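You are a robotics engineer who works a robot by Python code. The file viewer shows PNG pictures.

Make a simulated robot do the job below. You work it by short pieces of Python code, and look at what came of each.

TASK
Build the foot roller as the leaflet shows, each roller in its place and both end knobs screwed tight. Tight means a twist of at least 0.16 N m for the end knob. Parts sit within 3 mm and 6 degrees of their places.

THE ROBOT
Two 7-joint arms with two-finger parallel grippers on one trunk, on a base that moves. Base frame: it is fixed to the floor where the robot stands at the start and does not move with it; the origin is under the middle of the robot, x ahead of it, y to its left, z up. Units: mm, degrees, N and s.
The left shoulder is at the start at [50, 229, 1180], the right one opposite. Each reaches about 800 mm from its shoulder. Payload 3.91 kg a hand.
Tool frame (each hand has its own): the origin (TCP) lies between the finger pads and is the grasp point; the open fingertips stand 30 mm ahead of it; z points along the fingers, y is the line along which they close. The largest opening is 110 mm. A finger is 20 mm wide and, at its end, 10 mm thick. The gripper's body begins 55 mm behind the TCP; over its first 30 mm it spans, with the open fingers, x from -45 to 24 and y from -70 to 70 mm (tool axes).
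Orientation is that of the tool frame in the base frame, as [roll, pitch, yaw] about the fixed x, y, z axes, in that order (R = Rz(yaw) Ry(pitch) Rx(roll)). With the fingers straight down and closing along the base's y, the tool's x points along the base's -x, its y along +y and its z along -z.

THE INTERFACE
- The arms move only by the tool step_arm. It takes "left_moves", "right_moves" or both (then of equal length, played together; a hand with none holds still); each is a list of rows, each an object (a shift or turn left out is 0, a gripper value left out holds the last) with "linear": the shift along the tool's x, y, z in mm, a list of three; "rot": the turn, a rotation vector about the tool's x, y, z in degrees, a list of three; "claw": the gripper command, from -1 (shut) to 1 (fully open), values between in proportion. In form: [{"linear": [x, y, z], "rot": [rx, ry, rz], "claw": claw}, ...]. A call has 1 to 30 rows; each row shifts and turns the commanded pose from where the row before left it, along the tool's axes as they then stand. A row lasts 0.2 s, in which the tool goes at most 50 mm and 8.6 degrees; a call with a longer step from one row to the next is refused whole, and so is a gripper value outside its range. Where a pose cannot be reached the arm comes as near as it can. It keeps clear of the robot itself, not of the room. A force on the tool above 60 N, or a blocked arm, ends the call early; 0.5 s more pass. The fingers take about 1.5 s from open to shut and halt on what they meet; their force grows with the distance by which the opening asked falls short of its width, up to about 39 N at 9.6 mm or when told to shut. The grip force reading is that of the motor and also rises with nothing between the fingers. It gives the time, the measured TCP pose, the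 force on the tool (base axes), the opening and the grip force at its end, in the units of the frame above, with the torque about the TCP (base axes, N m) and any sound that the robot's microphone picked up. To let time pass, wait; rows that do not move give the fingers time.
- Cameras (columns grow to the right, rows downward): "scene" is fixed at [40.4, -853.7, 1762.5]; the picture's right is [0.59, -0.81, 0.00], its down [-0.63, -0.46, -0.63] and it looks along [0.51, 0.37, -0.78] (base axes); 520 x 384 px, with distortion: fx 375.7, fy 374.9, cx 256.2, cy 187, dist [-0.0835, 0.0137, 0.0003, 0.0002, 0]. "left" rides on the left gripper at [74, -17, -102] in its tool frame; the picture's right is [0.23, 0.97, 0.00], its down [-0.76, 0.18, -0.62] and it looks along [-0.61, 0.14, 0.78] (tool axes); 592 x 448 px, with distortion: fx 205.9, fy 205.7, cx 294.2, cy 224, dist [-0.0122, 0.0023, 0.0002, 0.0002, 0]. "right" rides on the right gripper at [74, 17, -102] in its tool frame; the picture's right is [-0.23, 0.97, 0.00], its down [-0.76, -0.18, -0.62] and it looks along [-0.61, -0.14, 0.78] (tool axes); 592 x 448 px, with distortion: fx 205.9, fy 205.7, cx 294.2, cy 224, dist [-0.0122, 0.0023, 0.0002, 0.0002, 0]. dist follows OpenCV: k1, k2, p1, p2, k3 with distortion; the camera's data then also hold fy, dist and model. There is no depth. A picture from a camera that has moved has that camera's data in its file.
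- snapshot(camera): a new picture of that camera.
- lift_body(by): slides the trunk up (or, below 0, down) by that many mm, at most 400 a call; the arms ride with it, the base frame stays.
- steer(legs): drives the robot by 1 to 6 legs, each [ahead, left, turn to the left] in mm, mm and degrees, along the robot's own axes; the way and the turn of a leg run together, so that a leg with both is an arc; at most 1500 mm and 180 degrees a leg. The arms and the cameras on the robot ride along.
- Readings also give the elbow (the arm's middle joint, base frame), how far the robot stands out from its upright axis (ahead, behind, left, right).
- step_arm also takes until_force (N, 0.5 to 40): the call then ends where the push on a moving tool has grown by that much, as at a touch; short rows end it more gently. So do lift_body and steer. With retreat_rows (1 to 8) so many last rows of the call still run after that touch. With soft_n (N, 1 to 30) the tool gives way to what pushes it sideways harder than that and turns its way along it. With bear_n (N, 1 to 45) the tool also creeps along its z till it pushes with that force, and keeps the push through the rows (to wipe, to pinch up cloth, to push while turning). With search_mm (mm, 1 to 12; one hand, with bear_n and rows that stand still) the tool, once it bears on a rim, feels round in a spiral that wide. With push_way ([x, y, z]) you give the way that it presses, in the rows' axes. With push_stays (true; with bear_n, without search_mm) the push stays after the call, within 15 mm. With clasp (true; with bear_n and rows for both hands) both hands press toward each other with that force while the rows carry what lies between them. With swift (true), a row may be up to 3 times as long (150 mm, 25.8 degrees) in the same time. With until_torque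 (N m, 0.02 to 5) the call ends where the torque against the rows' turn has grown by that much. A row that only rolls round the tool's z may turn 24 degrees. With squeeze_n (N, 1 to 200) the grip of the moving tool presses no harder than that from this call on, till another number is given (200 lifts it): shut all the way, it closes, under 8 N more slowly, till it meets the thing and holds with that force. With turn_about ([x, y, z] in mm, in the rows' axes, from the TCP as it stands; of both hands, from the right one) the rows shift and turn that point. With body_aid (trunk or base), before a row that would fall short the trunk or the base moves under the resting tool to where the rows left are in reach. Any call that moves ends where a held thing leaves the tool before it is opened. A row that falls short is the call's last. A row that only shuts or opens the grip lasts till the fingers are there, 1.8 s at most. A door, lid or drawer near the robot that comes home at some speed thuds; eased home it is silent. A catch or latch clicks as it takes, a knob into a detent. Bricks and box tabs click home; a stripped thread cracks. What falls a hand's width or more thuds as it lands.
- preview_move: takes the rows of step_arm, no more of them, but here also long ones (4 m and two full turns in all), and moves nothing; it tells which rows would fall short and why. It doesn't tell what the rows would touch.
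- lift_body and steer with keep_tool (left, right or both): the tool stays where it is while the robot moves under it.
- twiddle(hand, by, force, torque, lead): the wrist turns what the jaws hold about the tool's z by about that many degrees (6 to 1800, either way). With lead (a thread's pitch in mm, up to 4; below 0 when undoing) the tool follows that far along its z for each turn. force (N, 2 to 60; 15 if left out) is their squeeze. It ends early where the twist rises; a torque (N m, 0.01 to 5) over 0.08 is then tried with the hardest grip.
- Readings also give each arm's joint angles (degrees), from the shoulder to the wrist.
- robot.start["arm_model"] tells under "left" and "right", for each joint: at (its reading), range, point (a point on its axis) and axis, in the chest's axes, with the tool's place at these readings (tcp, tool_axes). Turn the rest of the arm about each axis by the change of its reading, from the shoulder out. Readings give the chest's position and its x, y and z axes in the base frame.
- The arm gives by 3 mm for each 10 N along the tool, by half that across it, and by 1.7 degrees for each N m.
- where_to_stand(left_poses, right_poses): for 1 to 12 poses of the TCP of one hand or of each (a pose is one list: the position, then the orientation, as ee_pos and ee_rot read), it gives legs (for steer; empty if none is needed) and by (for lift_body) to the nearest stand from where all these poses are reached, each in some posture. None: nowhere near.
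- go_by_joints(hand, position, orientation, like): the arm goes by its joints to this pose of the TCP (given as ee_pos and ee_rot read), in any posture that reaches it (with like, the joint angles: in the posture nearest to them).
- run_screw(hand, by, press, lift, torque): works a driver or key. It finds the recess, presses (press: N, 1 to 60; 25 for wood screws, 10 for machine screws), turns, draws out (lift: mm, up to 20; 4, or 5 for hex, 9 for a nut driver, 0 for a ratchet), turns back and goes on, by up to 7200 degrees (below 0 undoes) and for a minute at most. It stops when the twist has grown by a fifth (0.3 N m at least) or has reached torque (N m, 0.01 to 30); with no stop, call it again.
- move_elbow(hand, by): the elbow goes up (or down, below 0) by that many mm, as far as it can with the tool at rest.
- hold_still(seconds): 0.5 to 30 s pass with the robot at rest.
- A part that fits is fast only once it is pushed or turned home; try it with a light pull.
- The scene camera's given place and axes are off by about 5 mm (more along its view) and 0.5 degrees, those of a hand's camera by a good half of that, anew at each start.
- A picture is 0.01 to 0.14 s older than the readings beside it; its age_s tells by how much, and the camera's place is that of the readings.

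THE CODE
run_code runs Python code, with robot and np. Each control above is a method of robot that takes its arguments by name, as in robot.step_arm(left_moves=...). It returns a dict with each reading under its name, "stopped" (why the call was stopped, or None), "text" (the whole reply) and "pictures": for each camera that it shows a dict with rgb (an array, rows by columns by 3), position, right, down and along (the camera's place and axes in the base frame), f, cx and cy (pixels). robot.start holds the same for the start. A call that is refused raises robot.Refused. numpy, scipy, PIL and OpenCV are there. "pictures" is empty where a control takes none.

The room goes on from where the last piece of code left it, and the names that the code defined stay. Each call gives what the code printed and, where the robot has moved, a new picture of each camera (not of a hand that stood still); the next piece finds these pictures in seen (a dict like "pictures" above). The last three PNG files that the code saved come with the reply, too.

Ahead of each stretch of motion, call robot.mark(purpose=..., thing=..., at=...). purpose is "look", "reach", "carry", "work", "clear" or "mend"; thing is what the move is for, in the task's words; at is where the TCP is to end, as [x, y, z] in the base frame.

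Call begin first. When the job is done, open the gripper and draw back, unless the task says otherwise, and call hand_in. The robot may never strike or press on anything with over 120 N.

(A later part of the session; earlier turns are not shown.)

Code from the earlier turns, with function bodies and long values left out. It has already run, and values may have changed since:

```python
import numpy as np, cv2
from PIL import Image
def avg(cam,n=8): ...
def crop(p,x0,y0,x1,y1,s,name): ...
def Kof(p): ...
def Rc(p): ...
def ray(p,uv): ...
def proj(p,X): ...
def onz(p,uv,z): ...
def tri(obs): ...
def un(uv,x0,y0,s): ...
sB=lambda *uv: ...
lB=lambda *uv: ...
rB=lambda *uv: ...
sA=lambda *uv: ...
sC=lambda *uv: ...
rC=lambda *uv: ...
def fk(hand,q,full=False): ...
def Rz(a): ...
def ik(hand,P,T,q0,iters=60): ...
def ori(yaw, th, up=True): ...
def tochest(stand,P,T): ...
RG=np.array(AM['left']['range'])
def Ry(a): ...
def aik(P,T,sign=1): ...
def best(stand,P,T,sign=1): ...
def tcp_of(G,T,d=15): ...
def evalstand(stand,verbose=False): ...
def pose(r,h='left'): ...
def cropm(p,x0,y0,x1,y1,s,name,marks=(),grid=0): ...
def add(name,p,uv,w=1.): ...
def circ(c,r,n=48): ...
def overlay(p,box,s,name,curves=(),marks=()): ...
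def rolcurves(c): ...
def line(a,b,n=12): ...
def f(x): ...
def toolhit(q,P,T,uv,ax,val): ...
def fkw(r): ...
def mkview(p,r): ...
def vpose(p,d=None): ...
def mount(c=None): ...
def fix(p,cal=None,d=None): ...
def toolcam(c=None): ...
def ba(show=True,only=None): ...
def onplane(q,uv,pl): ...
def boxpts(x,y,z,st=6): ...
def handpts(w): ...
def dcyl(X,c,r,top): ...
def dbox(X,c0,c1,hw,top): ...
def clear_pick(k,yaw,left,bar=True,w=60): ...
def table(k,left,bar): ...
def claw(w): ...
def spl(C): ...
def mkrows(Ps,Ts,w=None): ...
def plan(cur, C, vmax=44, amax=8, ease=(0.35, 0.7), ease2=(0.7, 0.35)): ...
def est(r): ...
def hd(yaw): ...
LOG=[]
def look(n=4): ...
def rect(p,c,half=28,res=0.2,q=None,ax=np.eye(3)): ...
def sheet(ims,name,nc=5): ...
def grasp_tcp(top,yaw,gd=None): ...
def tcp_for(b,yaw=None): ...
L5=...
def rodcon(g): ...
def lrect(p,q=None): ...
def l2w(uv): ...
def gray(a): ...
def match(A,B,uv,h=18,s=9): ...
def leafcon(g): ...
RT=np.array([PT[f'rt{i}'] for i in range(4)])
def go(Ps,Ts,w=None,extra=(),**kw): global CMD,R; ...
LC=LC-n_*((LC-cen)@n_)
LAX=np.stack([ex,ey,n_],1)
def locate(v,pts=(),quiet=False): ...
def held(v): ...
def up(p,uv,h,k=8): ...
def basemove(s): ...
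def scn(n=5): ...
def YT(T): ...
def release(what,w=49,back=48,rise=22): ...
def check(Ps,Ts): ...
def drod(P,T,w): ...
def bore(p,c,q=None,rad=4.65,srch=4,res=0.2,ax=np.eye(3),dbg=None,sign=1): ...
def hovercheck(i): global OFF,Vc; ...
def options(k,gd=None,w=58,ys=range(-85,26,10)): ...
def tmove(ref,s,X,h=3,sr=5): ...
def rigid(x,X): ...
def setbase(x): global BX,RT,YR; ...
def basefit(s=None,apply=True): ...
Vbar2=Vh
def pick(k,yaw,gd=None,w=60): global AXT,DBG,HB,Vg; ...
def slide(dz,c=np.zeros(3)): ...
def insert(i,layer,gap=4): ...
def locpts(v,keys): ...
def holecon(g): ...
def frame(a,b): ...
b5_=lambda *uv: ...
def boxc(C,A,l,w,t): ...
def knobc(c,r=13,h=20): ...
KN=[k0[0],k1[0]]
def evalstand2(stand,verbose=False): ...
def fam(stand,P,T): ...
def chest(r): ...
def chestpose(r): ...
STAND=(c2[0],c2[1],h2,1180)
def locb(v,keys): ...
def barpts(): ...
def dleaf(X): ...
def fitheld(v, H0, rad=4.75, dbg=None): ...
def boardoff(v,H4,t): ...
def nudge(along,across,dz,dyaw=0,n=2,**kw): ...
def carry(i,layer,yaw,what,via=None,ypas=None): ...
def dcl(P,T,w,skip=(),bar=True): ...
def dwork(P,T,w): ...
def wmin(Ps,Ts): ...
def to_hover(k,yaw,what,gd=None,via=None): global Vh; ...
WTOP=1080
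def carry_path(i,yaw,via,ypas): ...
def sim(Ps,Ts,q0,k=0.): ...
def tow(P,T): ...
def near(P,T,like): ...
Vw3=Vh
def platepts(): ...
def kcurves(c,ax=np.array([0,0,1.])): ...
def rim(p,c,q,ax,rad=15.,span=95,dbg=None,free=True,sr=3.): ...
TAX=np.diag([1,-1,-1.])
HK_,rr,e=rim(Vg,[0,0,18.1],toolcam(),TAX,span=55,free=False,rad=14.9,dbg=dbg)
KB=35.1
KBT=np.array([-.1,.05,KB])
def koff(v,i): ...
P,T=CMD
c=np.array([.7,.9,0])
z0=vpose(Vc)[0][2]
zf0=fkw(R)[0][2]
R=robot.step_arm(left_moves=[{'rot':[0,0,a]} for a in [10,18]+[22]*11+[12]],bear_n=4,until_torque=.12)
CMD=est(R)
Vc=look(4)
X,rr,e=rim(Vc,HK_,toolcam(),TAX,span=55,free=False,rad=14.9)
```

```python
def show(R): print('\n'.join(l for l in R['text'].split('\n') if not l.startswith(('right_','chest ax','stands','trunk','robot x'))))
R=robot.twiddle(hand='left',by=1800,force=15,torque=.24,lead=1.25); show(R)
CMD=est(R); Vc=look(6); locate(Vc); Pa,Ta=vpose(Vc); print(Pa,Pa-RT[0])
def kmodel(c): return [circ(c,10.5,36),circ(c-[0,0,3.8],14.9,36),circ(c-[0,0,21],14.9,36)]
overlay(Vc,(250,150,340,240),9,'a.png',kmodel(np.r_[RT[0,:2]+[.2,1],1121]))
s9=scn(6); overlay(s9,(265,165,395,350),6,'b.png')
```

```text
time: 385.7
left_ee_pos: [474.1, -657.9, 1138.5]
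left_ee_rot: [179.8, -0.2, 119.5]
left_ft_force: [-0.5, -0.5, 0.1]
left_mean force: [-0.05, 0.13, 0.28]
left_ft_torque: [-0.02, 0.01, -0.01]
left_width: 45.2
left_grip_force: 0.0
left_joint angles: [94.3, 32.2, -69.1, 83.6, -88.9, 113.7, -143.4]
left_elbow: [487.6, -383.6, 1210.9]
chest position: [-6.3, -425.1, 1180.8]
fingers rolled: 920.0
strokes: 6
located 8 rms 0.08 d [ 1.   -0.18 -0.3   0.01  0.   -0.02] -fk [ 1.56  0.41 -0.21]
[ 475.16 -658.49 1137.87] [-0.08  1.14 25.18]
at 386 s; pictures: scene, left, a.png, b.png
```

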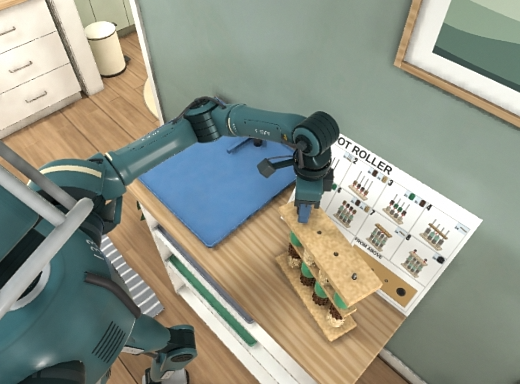

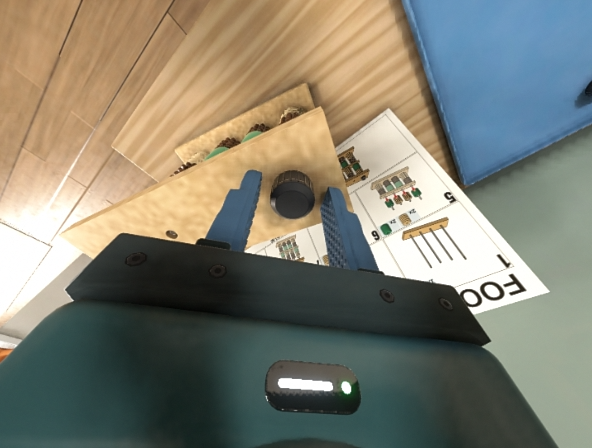

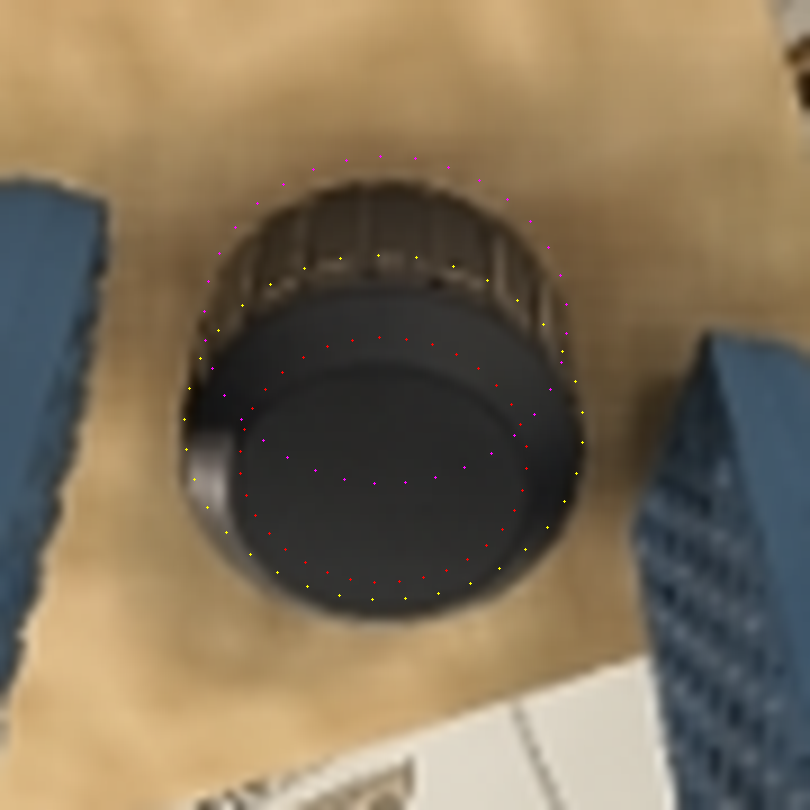

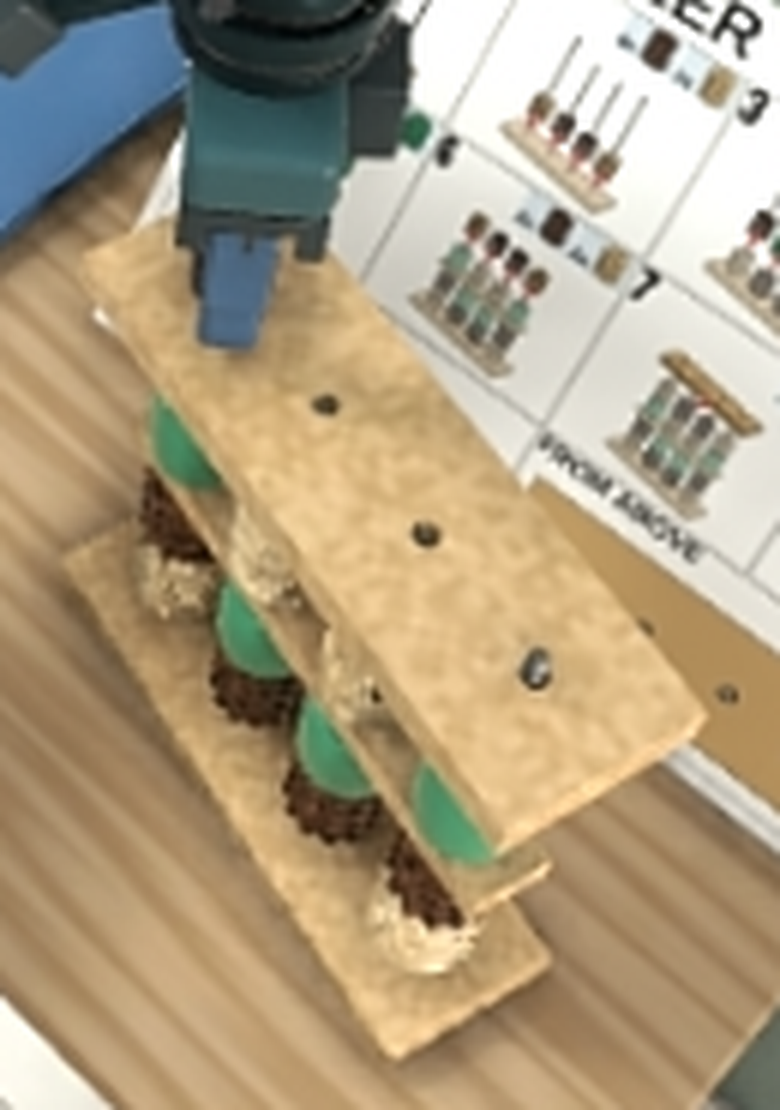

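```python
R=robot.twiddle(hand='left',by=1300,force=15,torque=.24,lead=1.25); show(R)
CMD=est(R); Vc=look(6); locate(Vc); Pa,Ta=vpose(Vc); print(Pa,Pa-RT[0])
overlay(Vc,(250,150,340,240),9,'a.png',kmodel(np.r_[RT[0,:2]+[.2,1],1121]))
```

```text
time: 419.5
left_ee_pos: [473.9, -659.0, 1137.4]
left_ee_rot: [-179.7, 0.9, -62.4]
left_ft_force: [-0.1, -1.0, 0.7]
left_mean force: [-0.01, -0.25, -0.01]
left_ft_torque: [0.0, -0.01, 0.03]
left_width: 45.6
left_grip_force: 0.1
left_joint angles: [94.4, 31.9, -69.6, 82.8, -88.7, 113.8, 34.5]
left_elbow: [489.9, -387.0, 1208.1]
chest position: [-6.3, -425.1, 1180.8]
fingers rolled: 233.0
strokes: 4
stopped: the twist at the wrist rose to the torque asked for
located 3 rms 0.09 d [ 1.49 -1.41 -0.35 -0.02 -0.01 -0.  ] -fk [ 1.24 -0.94 -0.14]
[ 475.83 -660.6  1136.17] [ 0.59 -0.96 23.49]
at 420 s; pictures: scene, left, a.png
```

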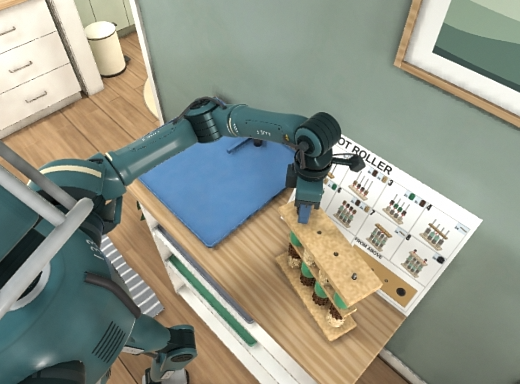

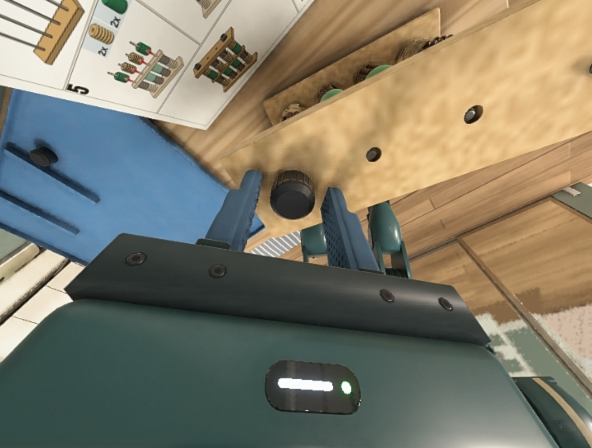

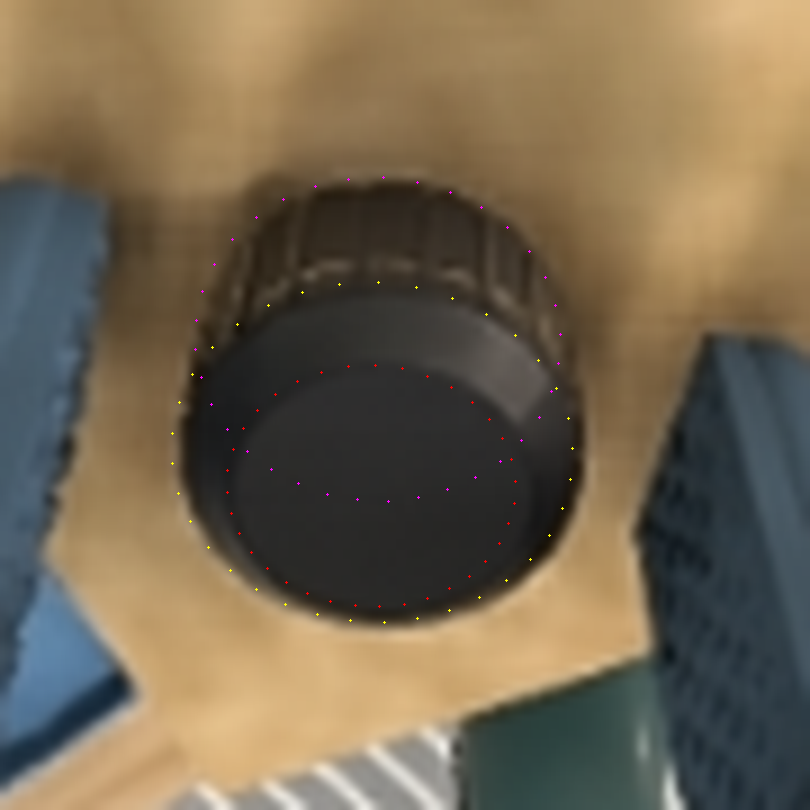

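```python
ln=[line([x-.15*200,-220,0],[x+.15*400,380,0],60) for x in(880,900,920,940)]
overlay(Vbar2,(110,170,240,225),9,'a.png',ln)
ln=[line([x-.15*900,-920,0],[x-.15*1500,-1520,0],60) for x in(880,900,920,940)]
overlay(L5,(370,120,470,190),11,'b.png',ln)
Vtmp=Vw3; overlay(Vw3,(160,90,592,200),3,'c.png',[line([x,-20,860],[x-.15*600,-620,860],60) for x in(890,900,910)])
```

```text
at 420 s; pictures: a.png, b.png, c.png
```

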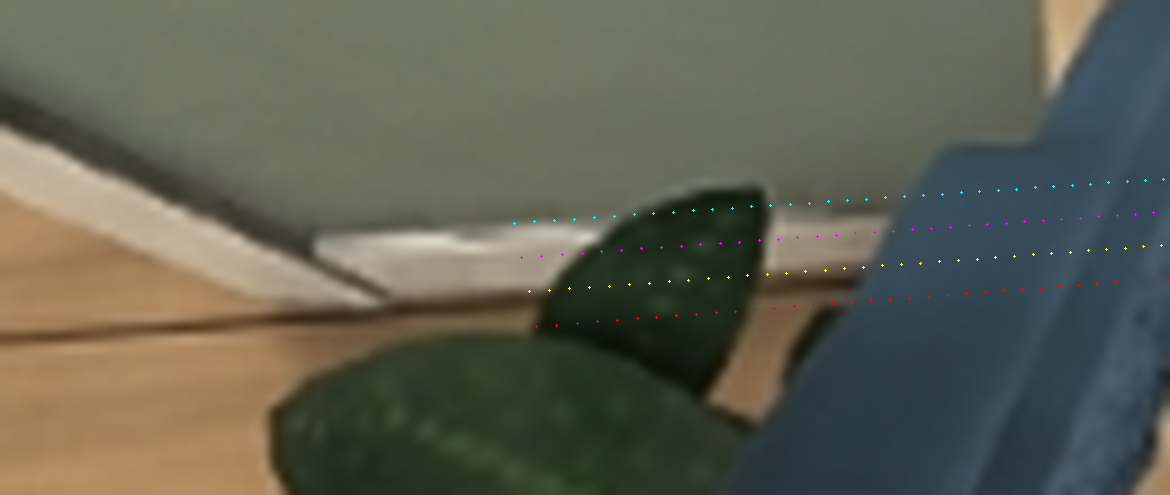

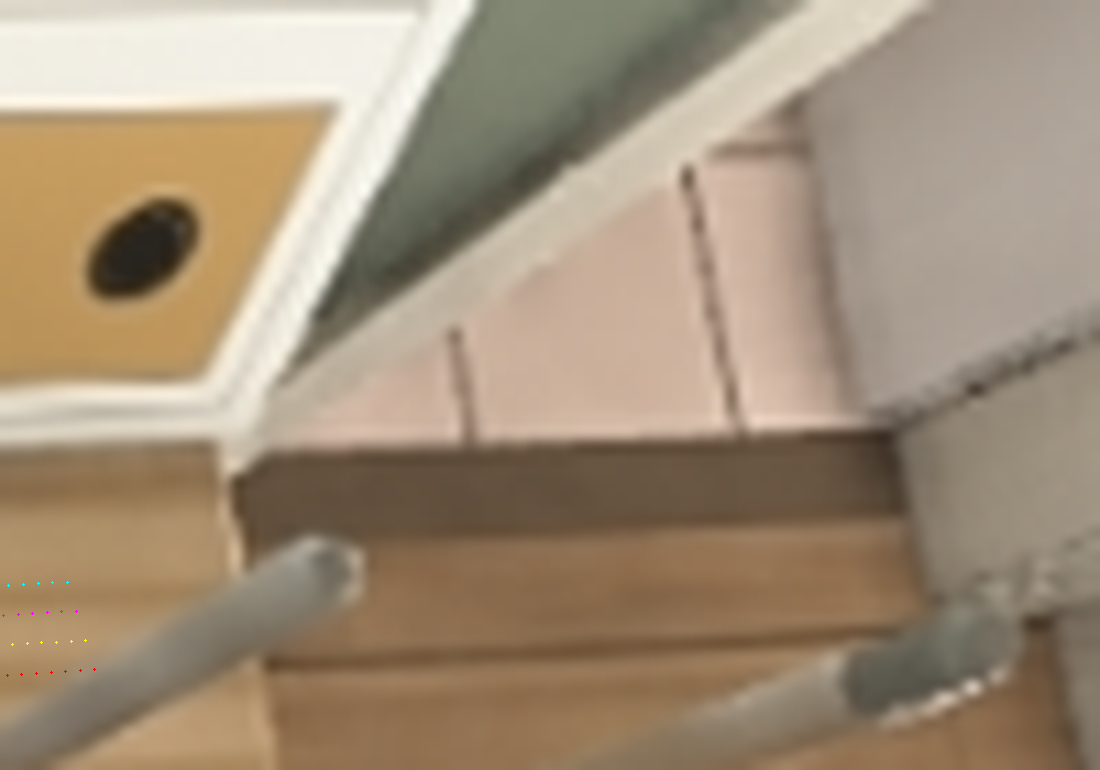

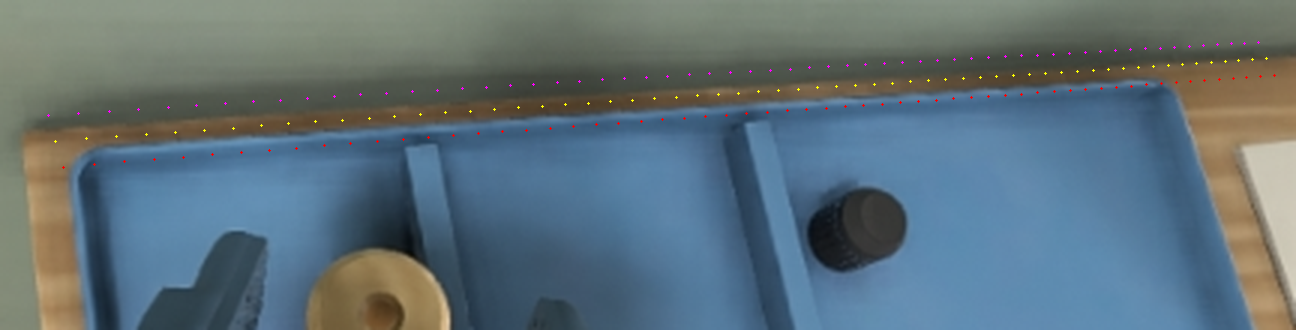

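```python
print(CMD); print(RT); print(KN, KB, KBT, TAX)
show(R)
```

```text
(array([ 474.35, -659.43, 1136.69]), array([[ 0.46, -0.89, -0.  ],
       [-0.89, -0.46,  0.02],
       [-0.01, -0.  , -1.  ]]))
[[ 475.24 -659.63 1112.69]
 [ 451.37 -712.16 1098.24]
 [ 427.39 -765.01 1098.24]
 [ 403.44 -817.87 1112.7 ]]
[array([530.5 , -51.56, 884.8 ]), array([ 782.74, -310.28,  885.23])] 35.1 [-0.1   0.05 35.1 ] [[ 1.  0.  0.]
 [ 0. -1.  0.]
 [ 0.  0. -1.]]
time: 419.5
left_ee_pos: [473.9, -659.0, 1137.4]
left_ee_rot: [-179.7, 0.9, -62.4]
left_ft_force: [-0.1, -1.0, 0.7]
left_mean force: [-0.01, -0.25, -0.01]
left_ft_torque: [0.0, -0.01, 0.03]
left_width: 45.6
left_grip_force: 0.1
left_joint angles: [94.4, 31.9, -69.6, 82.8, -88.7, 113.8, 34.5]
left_elbow: [489.9, -387.0, 1208.1]
chest position: [-6.3, -425.1, 1180.8]
fingers rolled: 233.0
strokes: 4
stopped: the twist at the wrist rose to the torque asked for
at 420 s; pictures: none, as the robot has not moved
```

```python
print(STAND, WTOP, RG)
s=scn(5)
Image.fromarray(cv2.resize(np.clip(s['rgb'],0,255).astype(np.uint8),None,fx=2.5,fy=2.5,interpolation=cv2.INTER_CUBIC)).save('s.png')
im=overlay(s,(proj(fix(s),KN[1])[0]-40,proj(fix(s),KN[1])[1]-30,proj(fix(s),KN[1])[0]+40,proj(fix(s),KN[1])[1]+30),10,'k.png',kmodel(KN[1]))
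for t,P,T,r in LOG[-14:]:
    print(t,P,np.degrees(np.arctan2(T[1,0],T[0,0])),r['left_joint angles'],r['left_width'])
```

```text
(np.float64(-5.0), np.float64(-425.2), np.float64(-44.9594853839884), 1180) 1080 [[ -66.  170.]
 [ -23.  147.]
 [-147.  147.]
 [   2.  144.]
 [-164.  164.]
 [-115.  115.]
 [-172.  172.]]
292.3 [ 536.3  -231.86  953.5 ] -92.99999999999999 [99.7, 114.1, -103.7, 117.3, -95.5, 87.5, -44.2] 95.6
294.7 [ 537.45 -232.45  898.61] -92.99999999999999 [96.8, 111.7, -112.4, 115.1, -99.5, 76.6, -43.0] 79.5
301.1 [ 434.47 -750.14 1155.1 ] -114.20604941616966 [116.0, 14.8, -104.4, 64.9, -64.3, 94.5, -21.5] 79.5
303.3 [ 435.53 -750.73 1112.1 ] -114.20604941616966 [114.5, 15.4, -104.8, 66.5, -65.3, 92.8, -20.8] 79.5
306.0 [ 433.86 -750.33 1110.26] -114.36771002352366 [113.0, 15.9, -105.3, 67.9, -66.4, 90.9, -20.2] 79.5
307.5 [ 434.07 -750.12 1159.35] -114.36481524639976 [116.0, 14.5, -103.4, 63.8, -64.8, 95.7, -21.9] 92.4
311.9 [530.5  -51.56 947.  ] -25.0 [99.0, 131.3, -100.8, 100.5, -96.0, 87.1, -10.2] 45.7
313.4 [531.69 -51.26 902.43] -24.999791093761427 [100.4, 130.2, -108.5, 98.4, -98.2, 80.6, -9.9] 43.6
314.1 [531.69 -51.26 902.43] -24.999791093761427 [100.4, 130.2, -108.5, 98.4, -98.2, 80.6, -9.9] 28.5
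318.4 [ 475.24 -659.63 1183.79] 62.0 [120.2, 31.7, -101.8, 79.1, -65.8, 99.1, 153.7] 28.5
319.6 [ 475.96 -660.32 1154.13] 62.0 [117.7, 33.0, -102.7, 81.7, -67.6, 96.0, 154.4] 28.5
320.4 [ 473.96 -660.57 1151.33] 62.0 [117.5, 32.9, -102.7, 82.2, -67.7, 95.7, 154.9] 28.5
322.7 [ 474.16 -660.07 1142.33] 62.0 [117.0, 33.4, -103.1, 83.2, -68.2, 95.0, 155.3] 28.5
324.0 [ 475.03 -657.8  1142.78] 62.14154147452203 [117.0, 33.4, -103.1, 83.2, -68.2, 95.0, 155.2] 28.5
at 420 s; pictures: s.png, k.png
```

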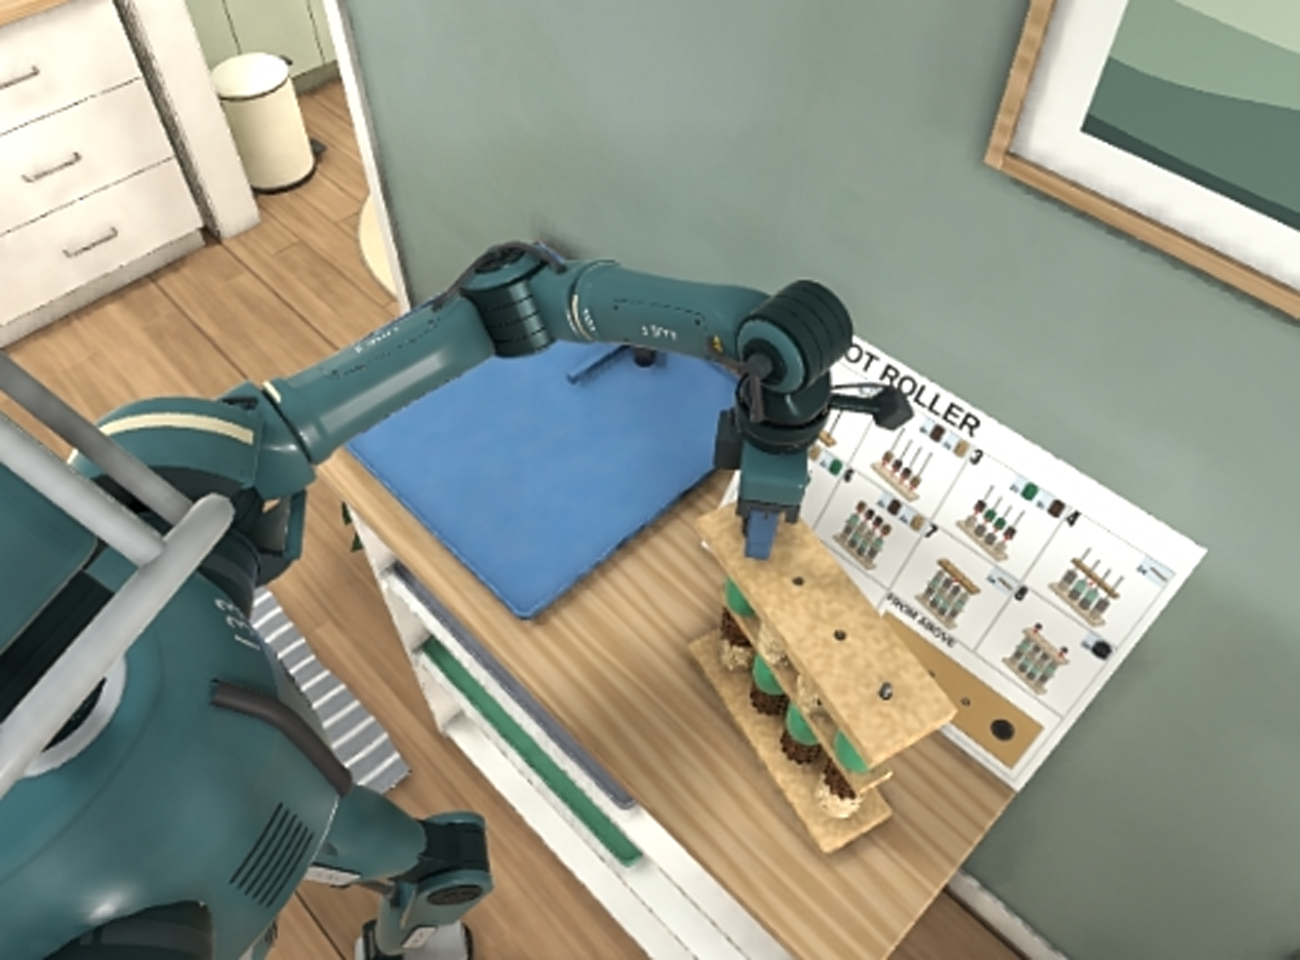

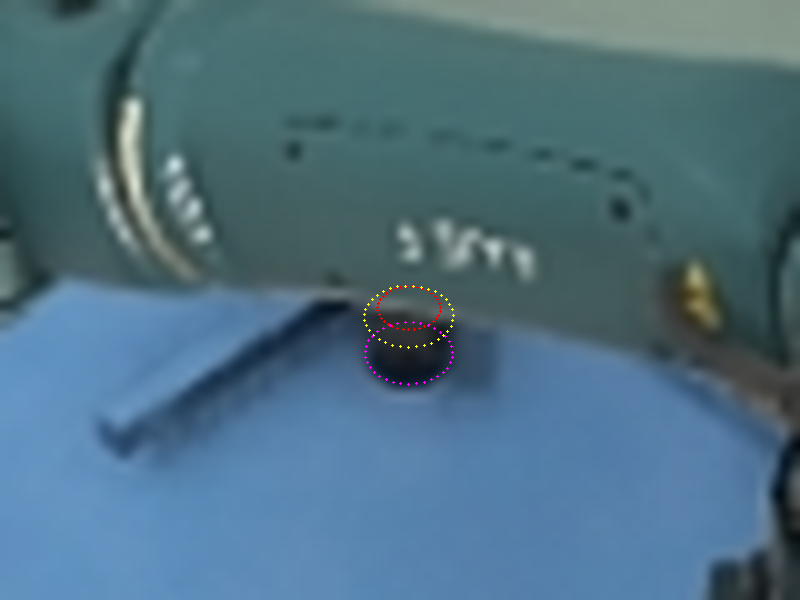

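```python
y0=np.degrees(np.arctan2(CMD[1][1,0],CMD[1][0,0])); P0=CMD[0]
print(LC,LAX)
C=[[*P0,y0,0],[P0[0],P0[1],1152,y0,0],[P0[0]+2,P0[1]+5,1168,y0-1,0],[P0[0]+30,P0[1]+55,1178,-68,0],[620,-450,1120,-82,0],[745,-335,1010,-95,0],[KN[1][0],KN[1][1],947,-98.5,0]]
Ps,Ts=plan(CMD,C,vmax=44,ease=(.25,.5,.75),ease2=(.7,.35))
Q=sim(Ps,Ts,R['left_joint angles'])
def wall(P,T,w=46):
    X=P+np.vstack([handpts(w),boxpts((55,100),(-35,5),(-130,-88))])@T.T
    a=np.array([905,-20.]); b=np.array([861,-310.]); t=(b-a)/np.linalg.norm(b-a); n=np.array([t[1],-t[0]]); n=n if n[0]<0 else -n
    return ((X[:,:2]-a)@n).min()
for P,T,q in zip(Ps,Ts,Q):
    X=P+np.vstack([handpts(46),boxpts((55,100),(-35,5),(-130,-88))])@T.T
    print(P.round(1),round(np.degrees(np.arctan2(T[1,0],T[0,0])),1),'leaf',round(dleaf(X)),'wall',round(wall(P,T)),'knob',round(dcyl(X,RT[0],15,1121),1),q.round(0))
print(robot.preview_move(left_moves=mkrows(Ps,Ts))['text'], wmin(Ps,Ts))
```

```text
[ 620.16 -763.85  991.78] [[-0.14  0.49 -0.86]
 [-0.99 -0.07  0.12]
 [ 0.    0.87  0.5 ]]
[ 474.3 -659.4 1136.7] -62.4 leaf 167 wall 242 knob 7.4 [ 94.  32. -70.  83. -89. 114.  35. 322. 377.  28.]
[ 474.6 -658.9 1146.9] -62.5 leaf 172 wall 242 knob 7.9 [ 95.  32. -69.  82. -88. 115.  35. 322. 375.  33.]
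[ 479.2 -649.8 1164. ] -63.6 leaf 177 wall 240 knob 12.8 [ 98.  33. -70.  82. -86. 115.  33. 318. 381.  44.]
[ 494.  -624.3 1171.4] -66.1 leaf 171 wall 232 knob 20.2 [ 99.  37. -71.  84. -84. 115.  28. 304. 402.  49.]
[ 516.7 -590.3 1167.4] -69.3 leaf 153 wall 219 knob 39.1 [100.  44. -72.  87. -84. 115.  21. 283. 429.  46.]
[ 540.1 -557.8 1158.2] -72.2 leaf 132 wall 204 knob 75.5 [ 99.  50. -72.  88. -85. 115.  14. 262. 453.  39.]
[ 564.  -526.6 1146.2] -75.1 leaf 110 wall 189 knob 113.1 [ 97.  55. -72.  89. -86. 114.   5. 241. 472.  31.]
[ 588.3 -496.6 1131.9] -78.0 leaf 97 wall 172 knob 138.6 [ 96.  60. -72.  88. -88. 113.  -3. 221. 487.  23.]
[ 612.9 -468.  1115.7] -80.8 leaf 97 wall 152 knob 167.8 [ 94.  64. -73.  87. -89. 111. -12. 203. 499.  17.]
[ 637.9 -440.7 1097.8] -83.6 leaf 76 wall 132 knob 200.5 [ 92.  67. -74.  84. -91. 109. -22. 188. 507.  11.]
[ 663.  -414.7 1078.2] -86.3 leaf 66 wall 111 knob 227.6 [ 90.  69. -75.  80. -93. 106. -31. 178. 512.   6.]
[ 688.  -390.  1056.8] -89.0 leaf 73 wall 91 knob 255.6 [ 88.  70. -76.  75. -94. 103. -40. 172. 515.   2.]
[ 712.8 -366.9 1033.6] -91.6 leaf 93 wall 70 knob 285.0 [ 86.  71. -77.  68. -95.  99. -49. 172. 515.  -3.]
[ 737.1 -345.5 1008.2] -94.0 leaf 114 wall 50 knob 314.3 [ 84.  69. -78.  60. -95.  95. -58. 177. 512.  -9.]
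[ 760.3 -326.5  980. ] -96.4 leaf 137 wall 31 knob 341.7 [ 82.  67. -78.  50. -95.  91. -68. 190. 506. -16.]
[ 775.6 -315.2  958.5] -97.8 leaf 150 wall 18 knob 359.1 [ 80.  63. -79.  42. -95.  88. -75. 205. 497. -23.]
[ 782.7 -310.3  947. ] -98.5 leaf 156 wall 12 knob 367.0 [ 79.  61. -79.  36. -94.  87. -79. 214. 491. -27.]
every row is in reach 464.0001800546272
at 420 s; pictures: scene
```

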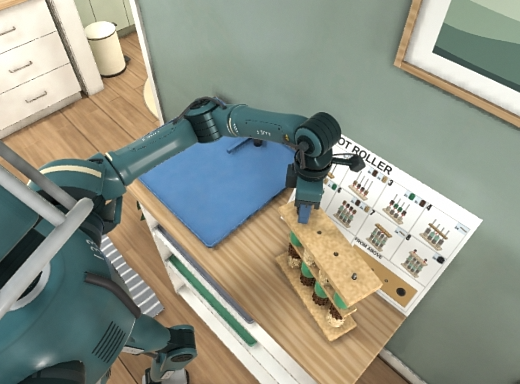

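```python
C=[[*P0,y0,0],[P0[0],P0[1],1150,y0,0],[P0[0]+.5,P0[1]+1.5,1163,y0-.3,0],[P0[0]+8,P0[1]+16,1174,y0-2,0],[P0[0]+38,P0[1]+62,1174,-68.5,0],[620,-450,1118,-82,0],[742,-335,1010,-95,0],[KN[1][0]-2,KN[1][1],947,-98.5,0]]
Ps,Ts=plan(CMD,C,vmax=44,ease=(.2,.35,.45,.7),ease2=(.7,.35))
print(np.array(Ps)[:6])
check(Ps+[np.array([*KN[1][:2],923.]),np.array([*KN[1][:2],898.])],Ts+[Ts[-1]]*2)
robot.mark(purpose='reach',thing='second end knob',at=[float(KN[1][0]),float(KN[1][1]),899.])
go(Ps,Ts,w=45.6)
Vh=look(6); D=[]
print(rim(Vh,KN[1]-[0,0,3.8],fix(Vh),np.eye(3),dbg=D)); e1=vpose(Vh)[0]-CMD[0]; print('e1',e1)
Image.fromarray(D[0]).save('d.png')
overlay(Vh,(0,0,592,448),2,'o.png',kmodel(KN[1]));
```

```text
[[ 474.35 -659.43 1136.69]
 [ 474.41 -659.27 1145.46]
 [ 475.68 -656.49 1160.39]
 [ 483.33 -642.7  1171.13]
 [ 499.86 -617.03 1172.54]
 [ 524.53 -581.6  1164.98]]
t=423.1 n=16 stop=None tcp=[ 777.95 -307.49  945.93] err=[-2.79  2.8  -1.07] aerr=[-0.01 -0.01  0.06] F=[-0.1, -0.3, -0.9] M=[-0.03, 0.02, 0.0] w=45.6 g=0.0 q=[87.8, 63.1, -98.2, 39.2, -82.7, 82.8, -77.7] chest=1180.0
(array([ 782.1 , -309.7 ,  881.43]), np.float64(14.90869699594283), np.float64(0.09547401992153652))
e1 [-2.7   3.29 -1.  ]
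at 423 s; pictures: scene, left, d.png, o.png
```

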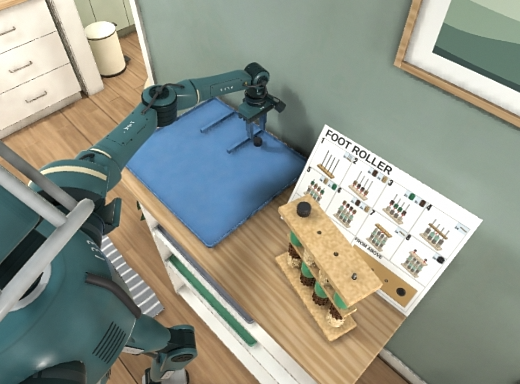

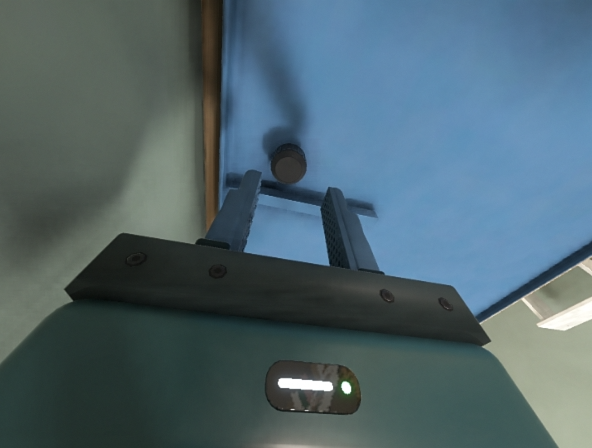

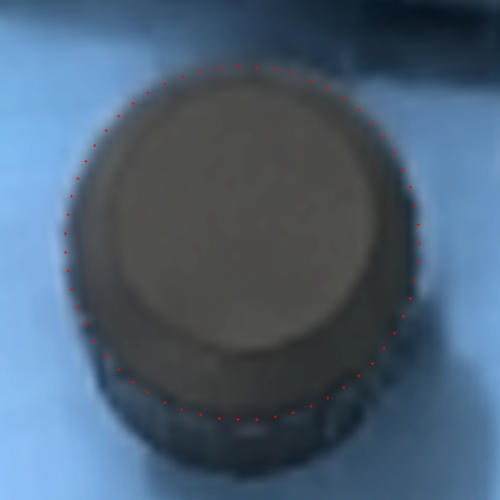

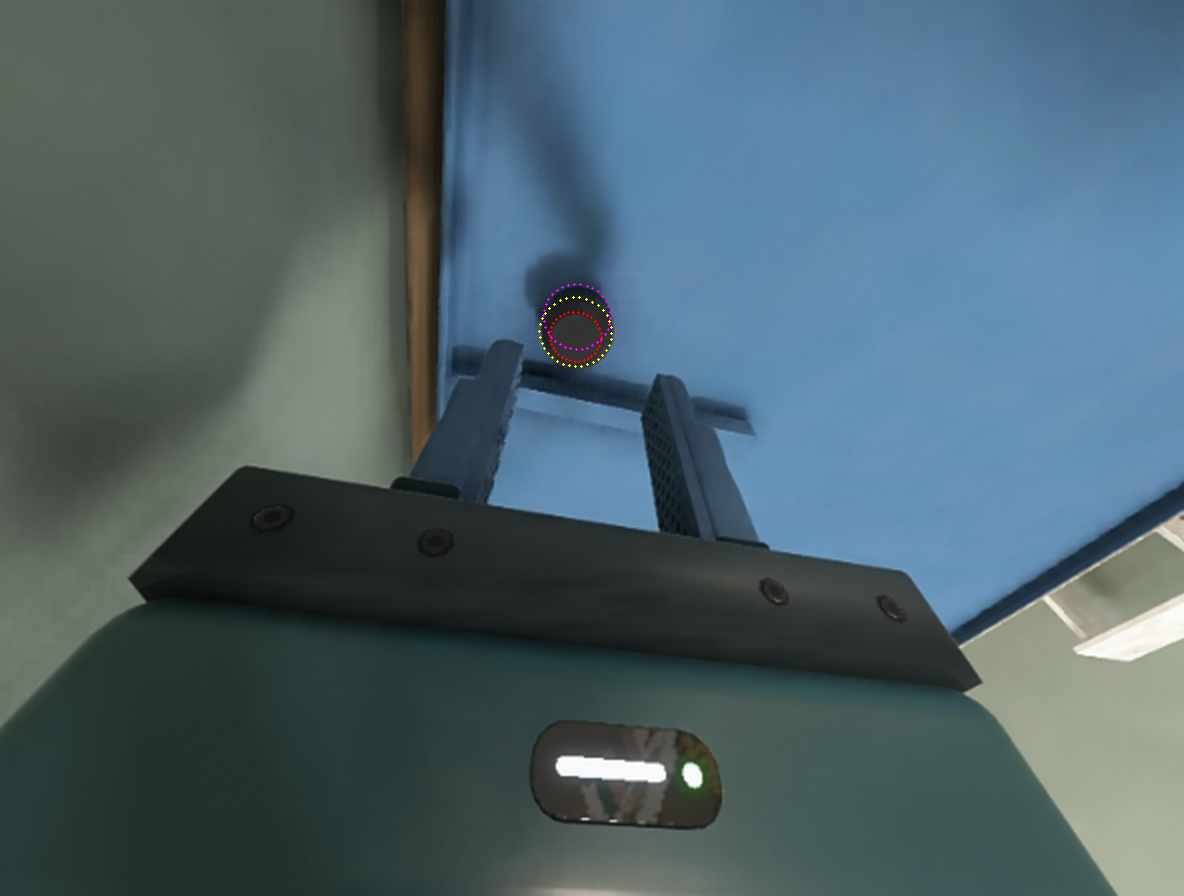

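```python
def ray(q,uv):
    K=np.array([[q['f'],0,q['cx']],[0,q['fy'],q['cy']],[0,0,1]]); x=cv2.undistortPoints(np.array([[uv]],float),K,np.array(q['dist'],float))[0,0]
    return Rc(q).T@np.r_[x,1]
q=fix(Vh)
for uv in [(201,20),(202,100),(204,170),(206,225)]:
    d=ray(q,uv); print(uv,q['position']+d*(860-q['position'][2])/d[2])
tg=np.array([782.1,-309.7,899.1])-.6*e1
T=CMD[1]; Pa=CMD[0]
Ps=[Pa]+[np.r_[Pa[:2]+(tg[:2]-Pa[:2])*a,Pa[2]+(tg[2]-Pa[2])*b] for a,b in [(.5,.2),(.9,.5),(1,.8),(1,1)]]
check(Ps,[T]*5)
go(Ps,[T]*5,w=45.6,until_force=8)
V=look(6); D=[]
print(rim(V,[0,0,18.1],toolcam(),TAX,span=70,free=False,rad=14.9,dbg=D), vpose(V)[0])
Image.fromarray(D[0]).save('d.png')
```

```text
(201, 20) [ 844.74 -395.81  860.  ]
(202, 100) [ 852.65 -350.02  860.  ]
(204, 170) [ 861.89 -291.23  860.  ]
(206, 225) [ 872.29 -222.96  860.  ]
t=425.5 n=4 stop=None tcp=[ 781.04 -312.03  898.44] err=[-2.69 -0.35 -1.26] aerr=[-0.03 -0.09  0.27] F=[-0.1, -0.1, 1.0] M=[0.01, -0.03, 0.05] w=45.6 g=0.1 q=[80.5, 58.7, -97.1, 32.1, -79.6, 77.7, -80.7] chest=1180.0
(array([-2.47,  0.86, 18.1 ]), np.float64(14.901502128825747), np.float64(0.1772777794438575)) [ 781.12 -311.54  898.14]
at 426 s; pictures: scene, left, d.png
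```

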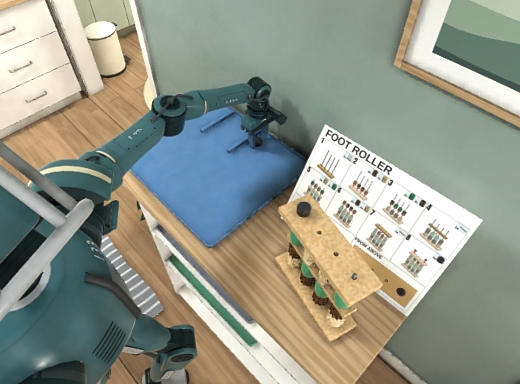

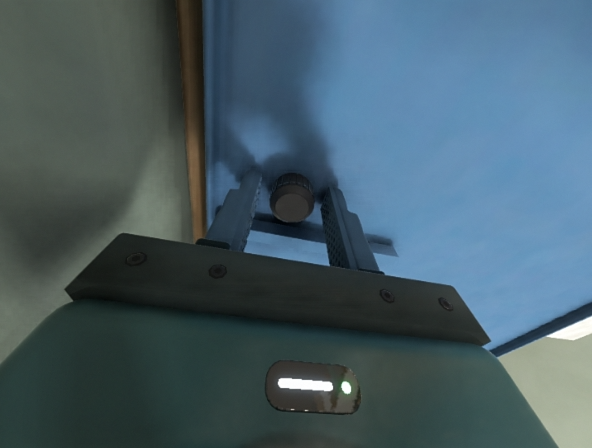

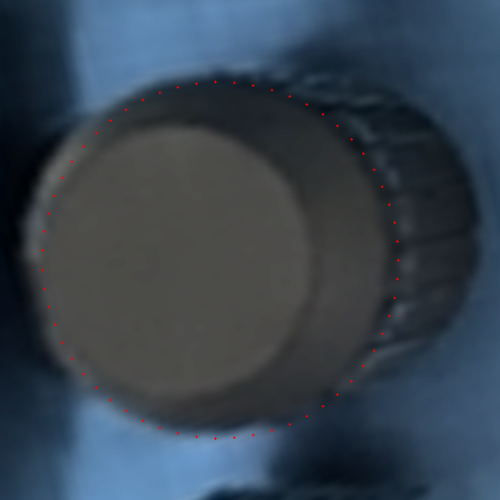

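```python
def topfit(V,z,c=(0,0),D=None,rad=10.5,free=True):
    W=dict(V); W['rgb']=255-np.array(V['rgb'],float)
    return rim(W,[c[0],c[1],z],toolcam(),TAX,span=175,free=free,rad=rad,sr=2.,dbg=D)
D=[]
for z in (12.9,14.3):
    print(z,topfit(V,z,(-2.5,.8),D))
def kt(c): # model in tool frame, c = top centre
    c=np.array(c,float); return [circ(c,10.5,36),circ(c+[0,0,3.8],14.9,36),circ(c+[0,0,21],14.9,36)]
def ovt(V,c,s=10):
    q=toolcam(); u=proj(q,np.array(c,float)+[0,0,8]); x0,y0=int(u[0]-35),int(u[1]-35)
    im=cv2.resize(np.clip(np.array(V['rgb'],float)[y0:y0+70,x0:x0+70]*1.7,0,255).astype(np.uint8),None,fx=s,fy=s,interpolation=cv2.INTER_CUBIC)
    for j,cv in enumerate(kt(c)):
        for uv in proj(q,cv): cv2.circle(im,(int(round((uv[0]-x0+.5)*s-.5)),int(round((uv[1]-y0+.5)*s-.5))),1,[(255,0,0),(255,255,0),(255,0,255)][j],-1)
    return im
c=topfit(V,12.9,(-2.5,.8))[0]
Image.fromarray(ovt(V,c)).save('o.png'); sheet(D,'d.png')
```

```text
12.9 (array([-2.77,  0.29, 12.9 ]), np.float64(10.728661192828215), np.float64(0.11786856510515092))
14.3 (array([-3.69,  0.48, 14.3 ]), np.float64(10.861969201620122), np.float64(0.11813331494691681))
at 426 s; pictures: o.png, d.png
```

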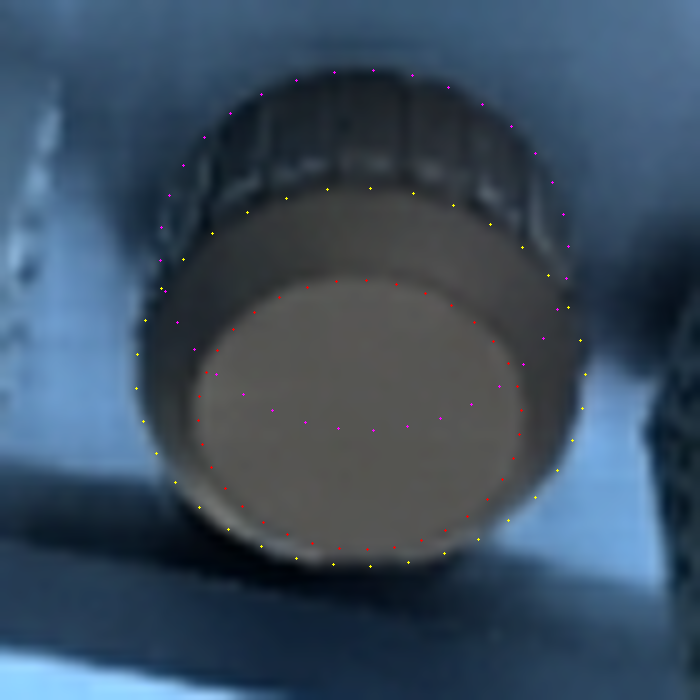

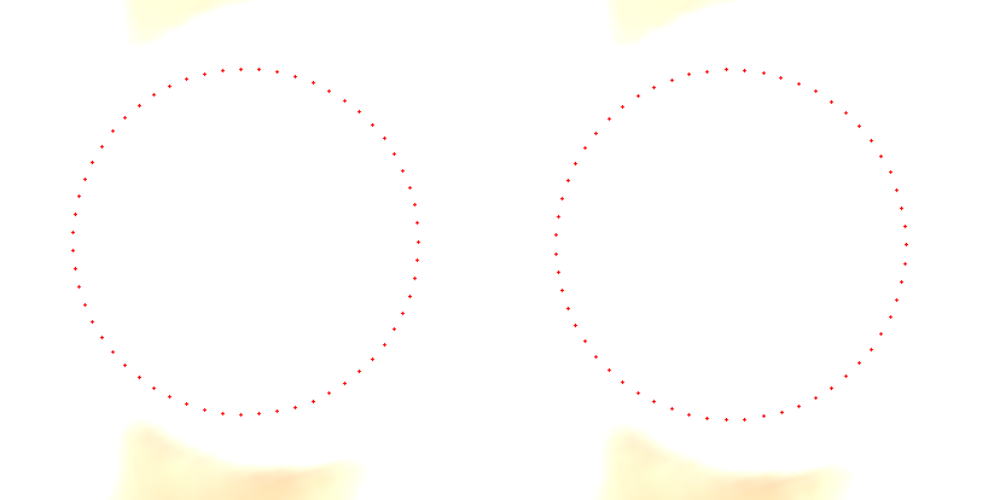

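```python
T=CMD[1]; Pa=CMD[0]; Pb=Pa+T@np.array([-2.7,.3,-.8])
go([Pa,Pb,Pb],[T]*3,w=[40,36],extra=[{'claw':-1}])
V=look(6); print(vpose(V)[0])
zt=vpose(V)[0][2]-885.23; print('zt',zt)
for z in (zt,14.1): print(topfit(V,z,(0,0)))
print(rim(V,[0,0,zt+3.8],toolcam(),TAX,span=55,free=False,rad=14.9))
c=topfit(V,zt,(0,0))[0]
Image.fromarray(ovt(V,c)).save('o.png')
```

```text
t=426.7 n=3 stop=None tcp=[ 782.15 -308.15  900.1 ] err=[-1.67  0.81 -0.4 ] aerr=[ 0.   -0.1   0.25] F=[-0.1, -0.2, -0.2] M=[0.0, 0.04, 0.02] w=28.0 g=39.4 q=[80.7, 59.1, -97.1, 32.1, -79.7, 77.9, -81.1] chest=1180.0
   >> left_mean force: [-0.17, 0.13, 0.13]
[ 782.26 -307.6   899.8 ]
zt 14.567679531911722
(array([ 0.14,  0.01, 14.57]), np.float64(11.329524132295404), np.float64(0.1475970066066857))
(array([ 0.44, -0.06, 14.1 ]), np.float64(11.280831499419428), np.float64(0.15961290742628192))
(array([ 2.64,  0.53, 18.37]), np.float64(14.900643107716174), np.float64(0.12510019974152087))
at 427 s; pictures: scene, left, o.png
```

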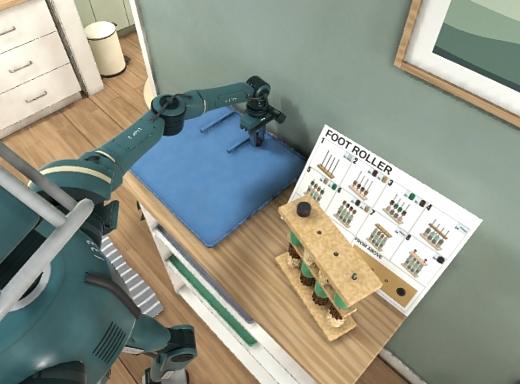

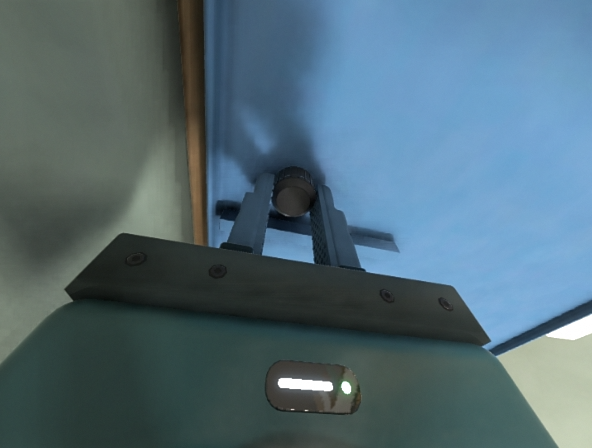

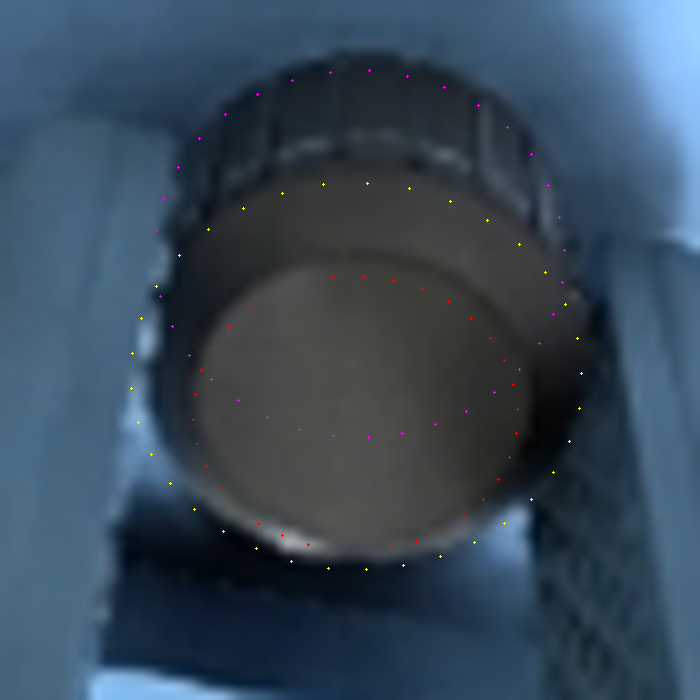

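```python
V2=look(12)
def crp(V,box=(262,155,326,230),s=10,g=2.2):
    x0,y0,x1,y1=box
    return cv2.resize(np.clip(np.array(V['rgb'],float)[y0:y1,x0:x1]*g,0,255).astype(np.uint8),None,fx=s,fy=s,interpolation=cv2.INTER_CUBIC)
sheet([crp(Vc),crp(V2)],'d.png')
print(vpose(Vc)[0])
```

```text
[ 475.83 -660.6  1136.17]
at 427 s; pictures: d.png
```

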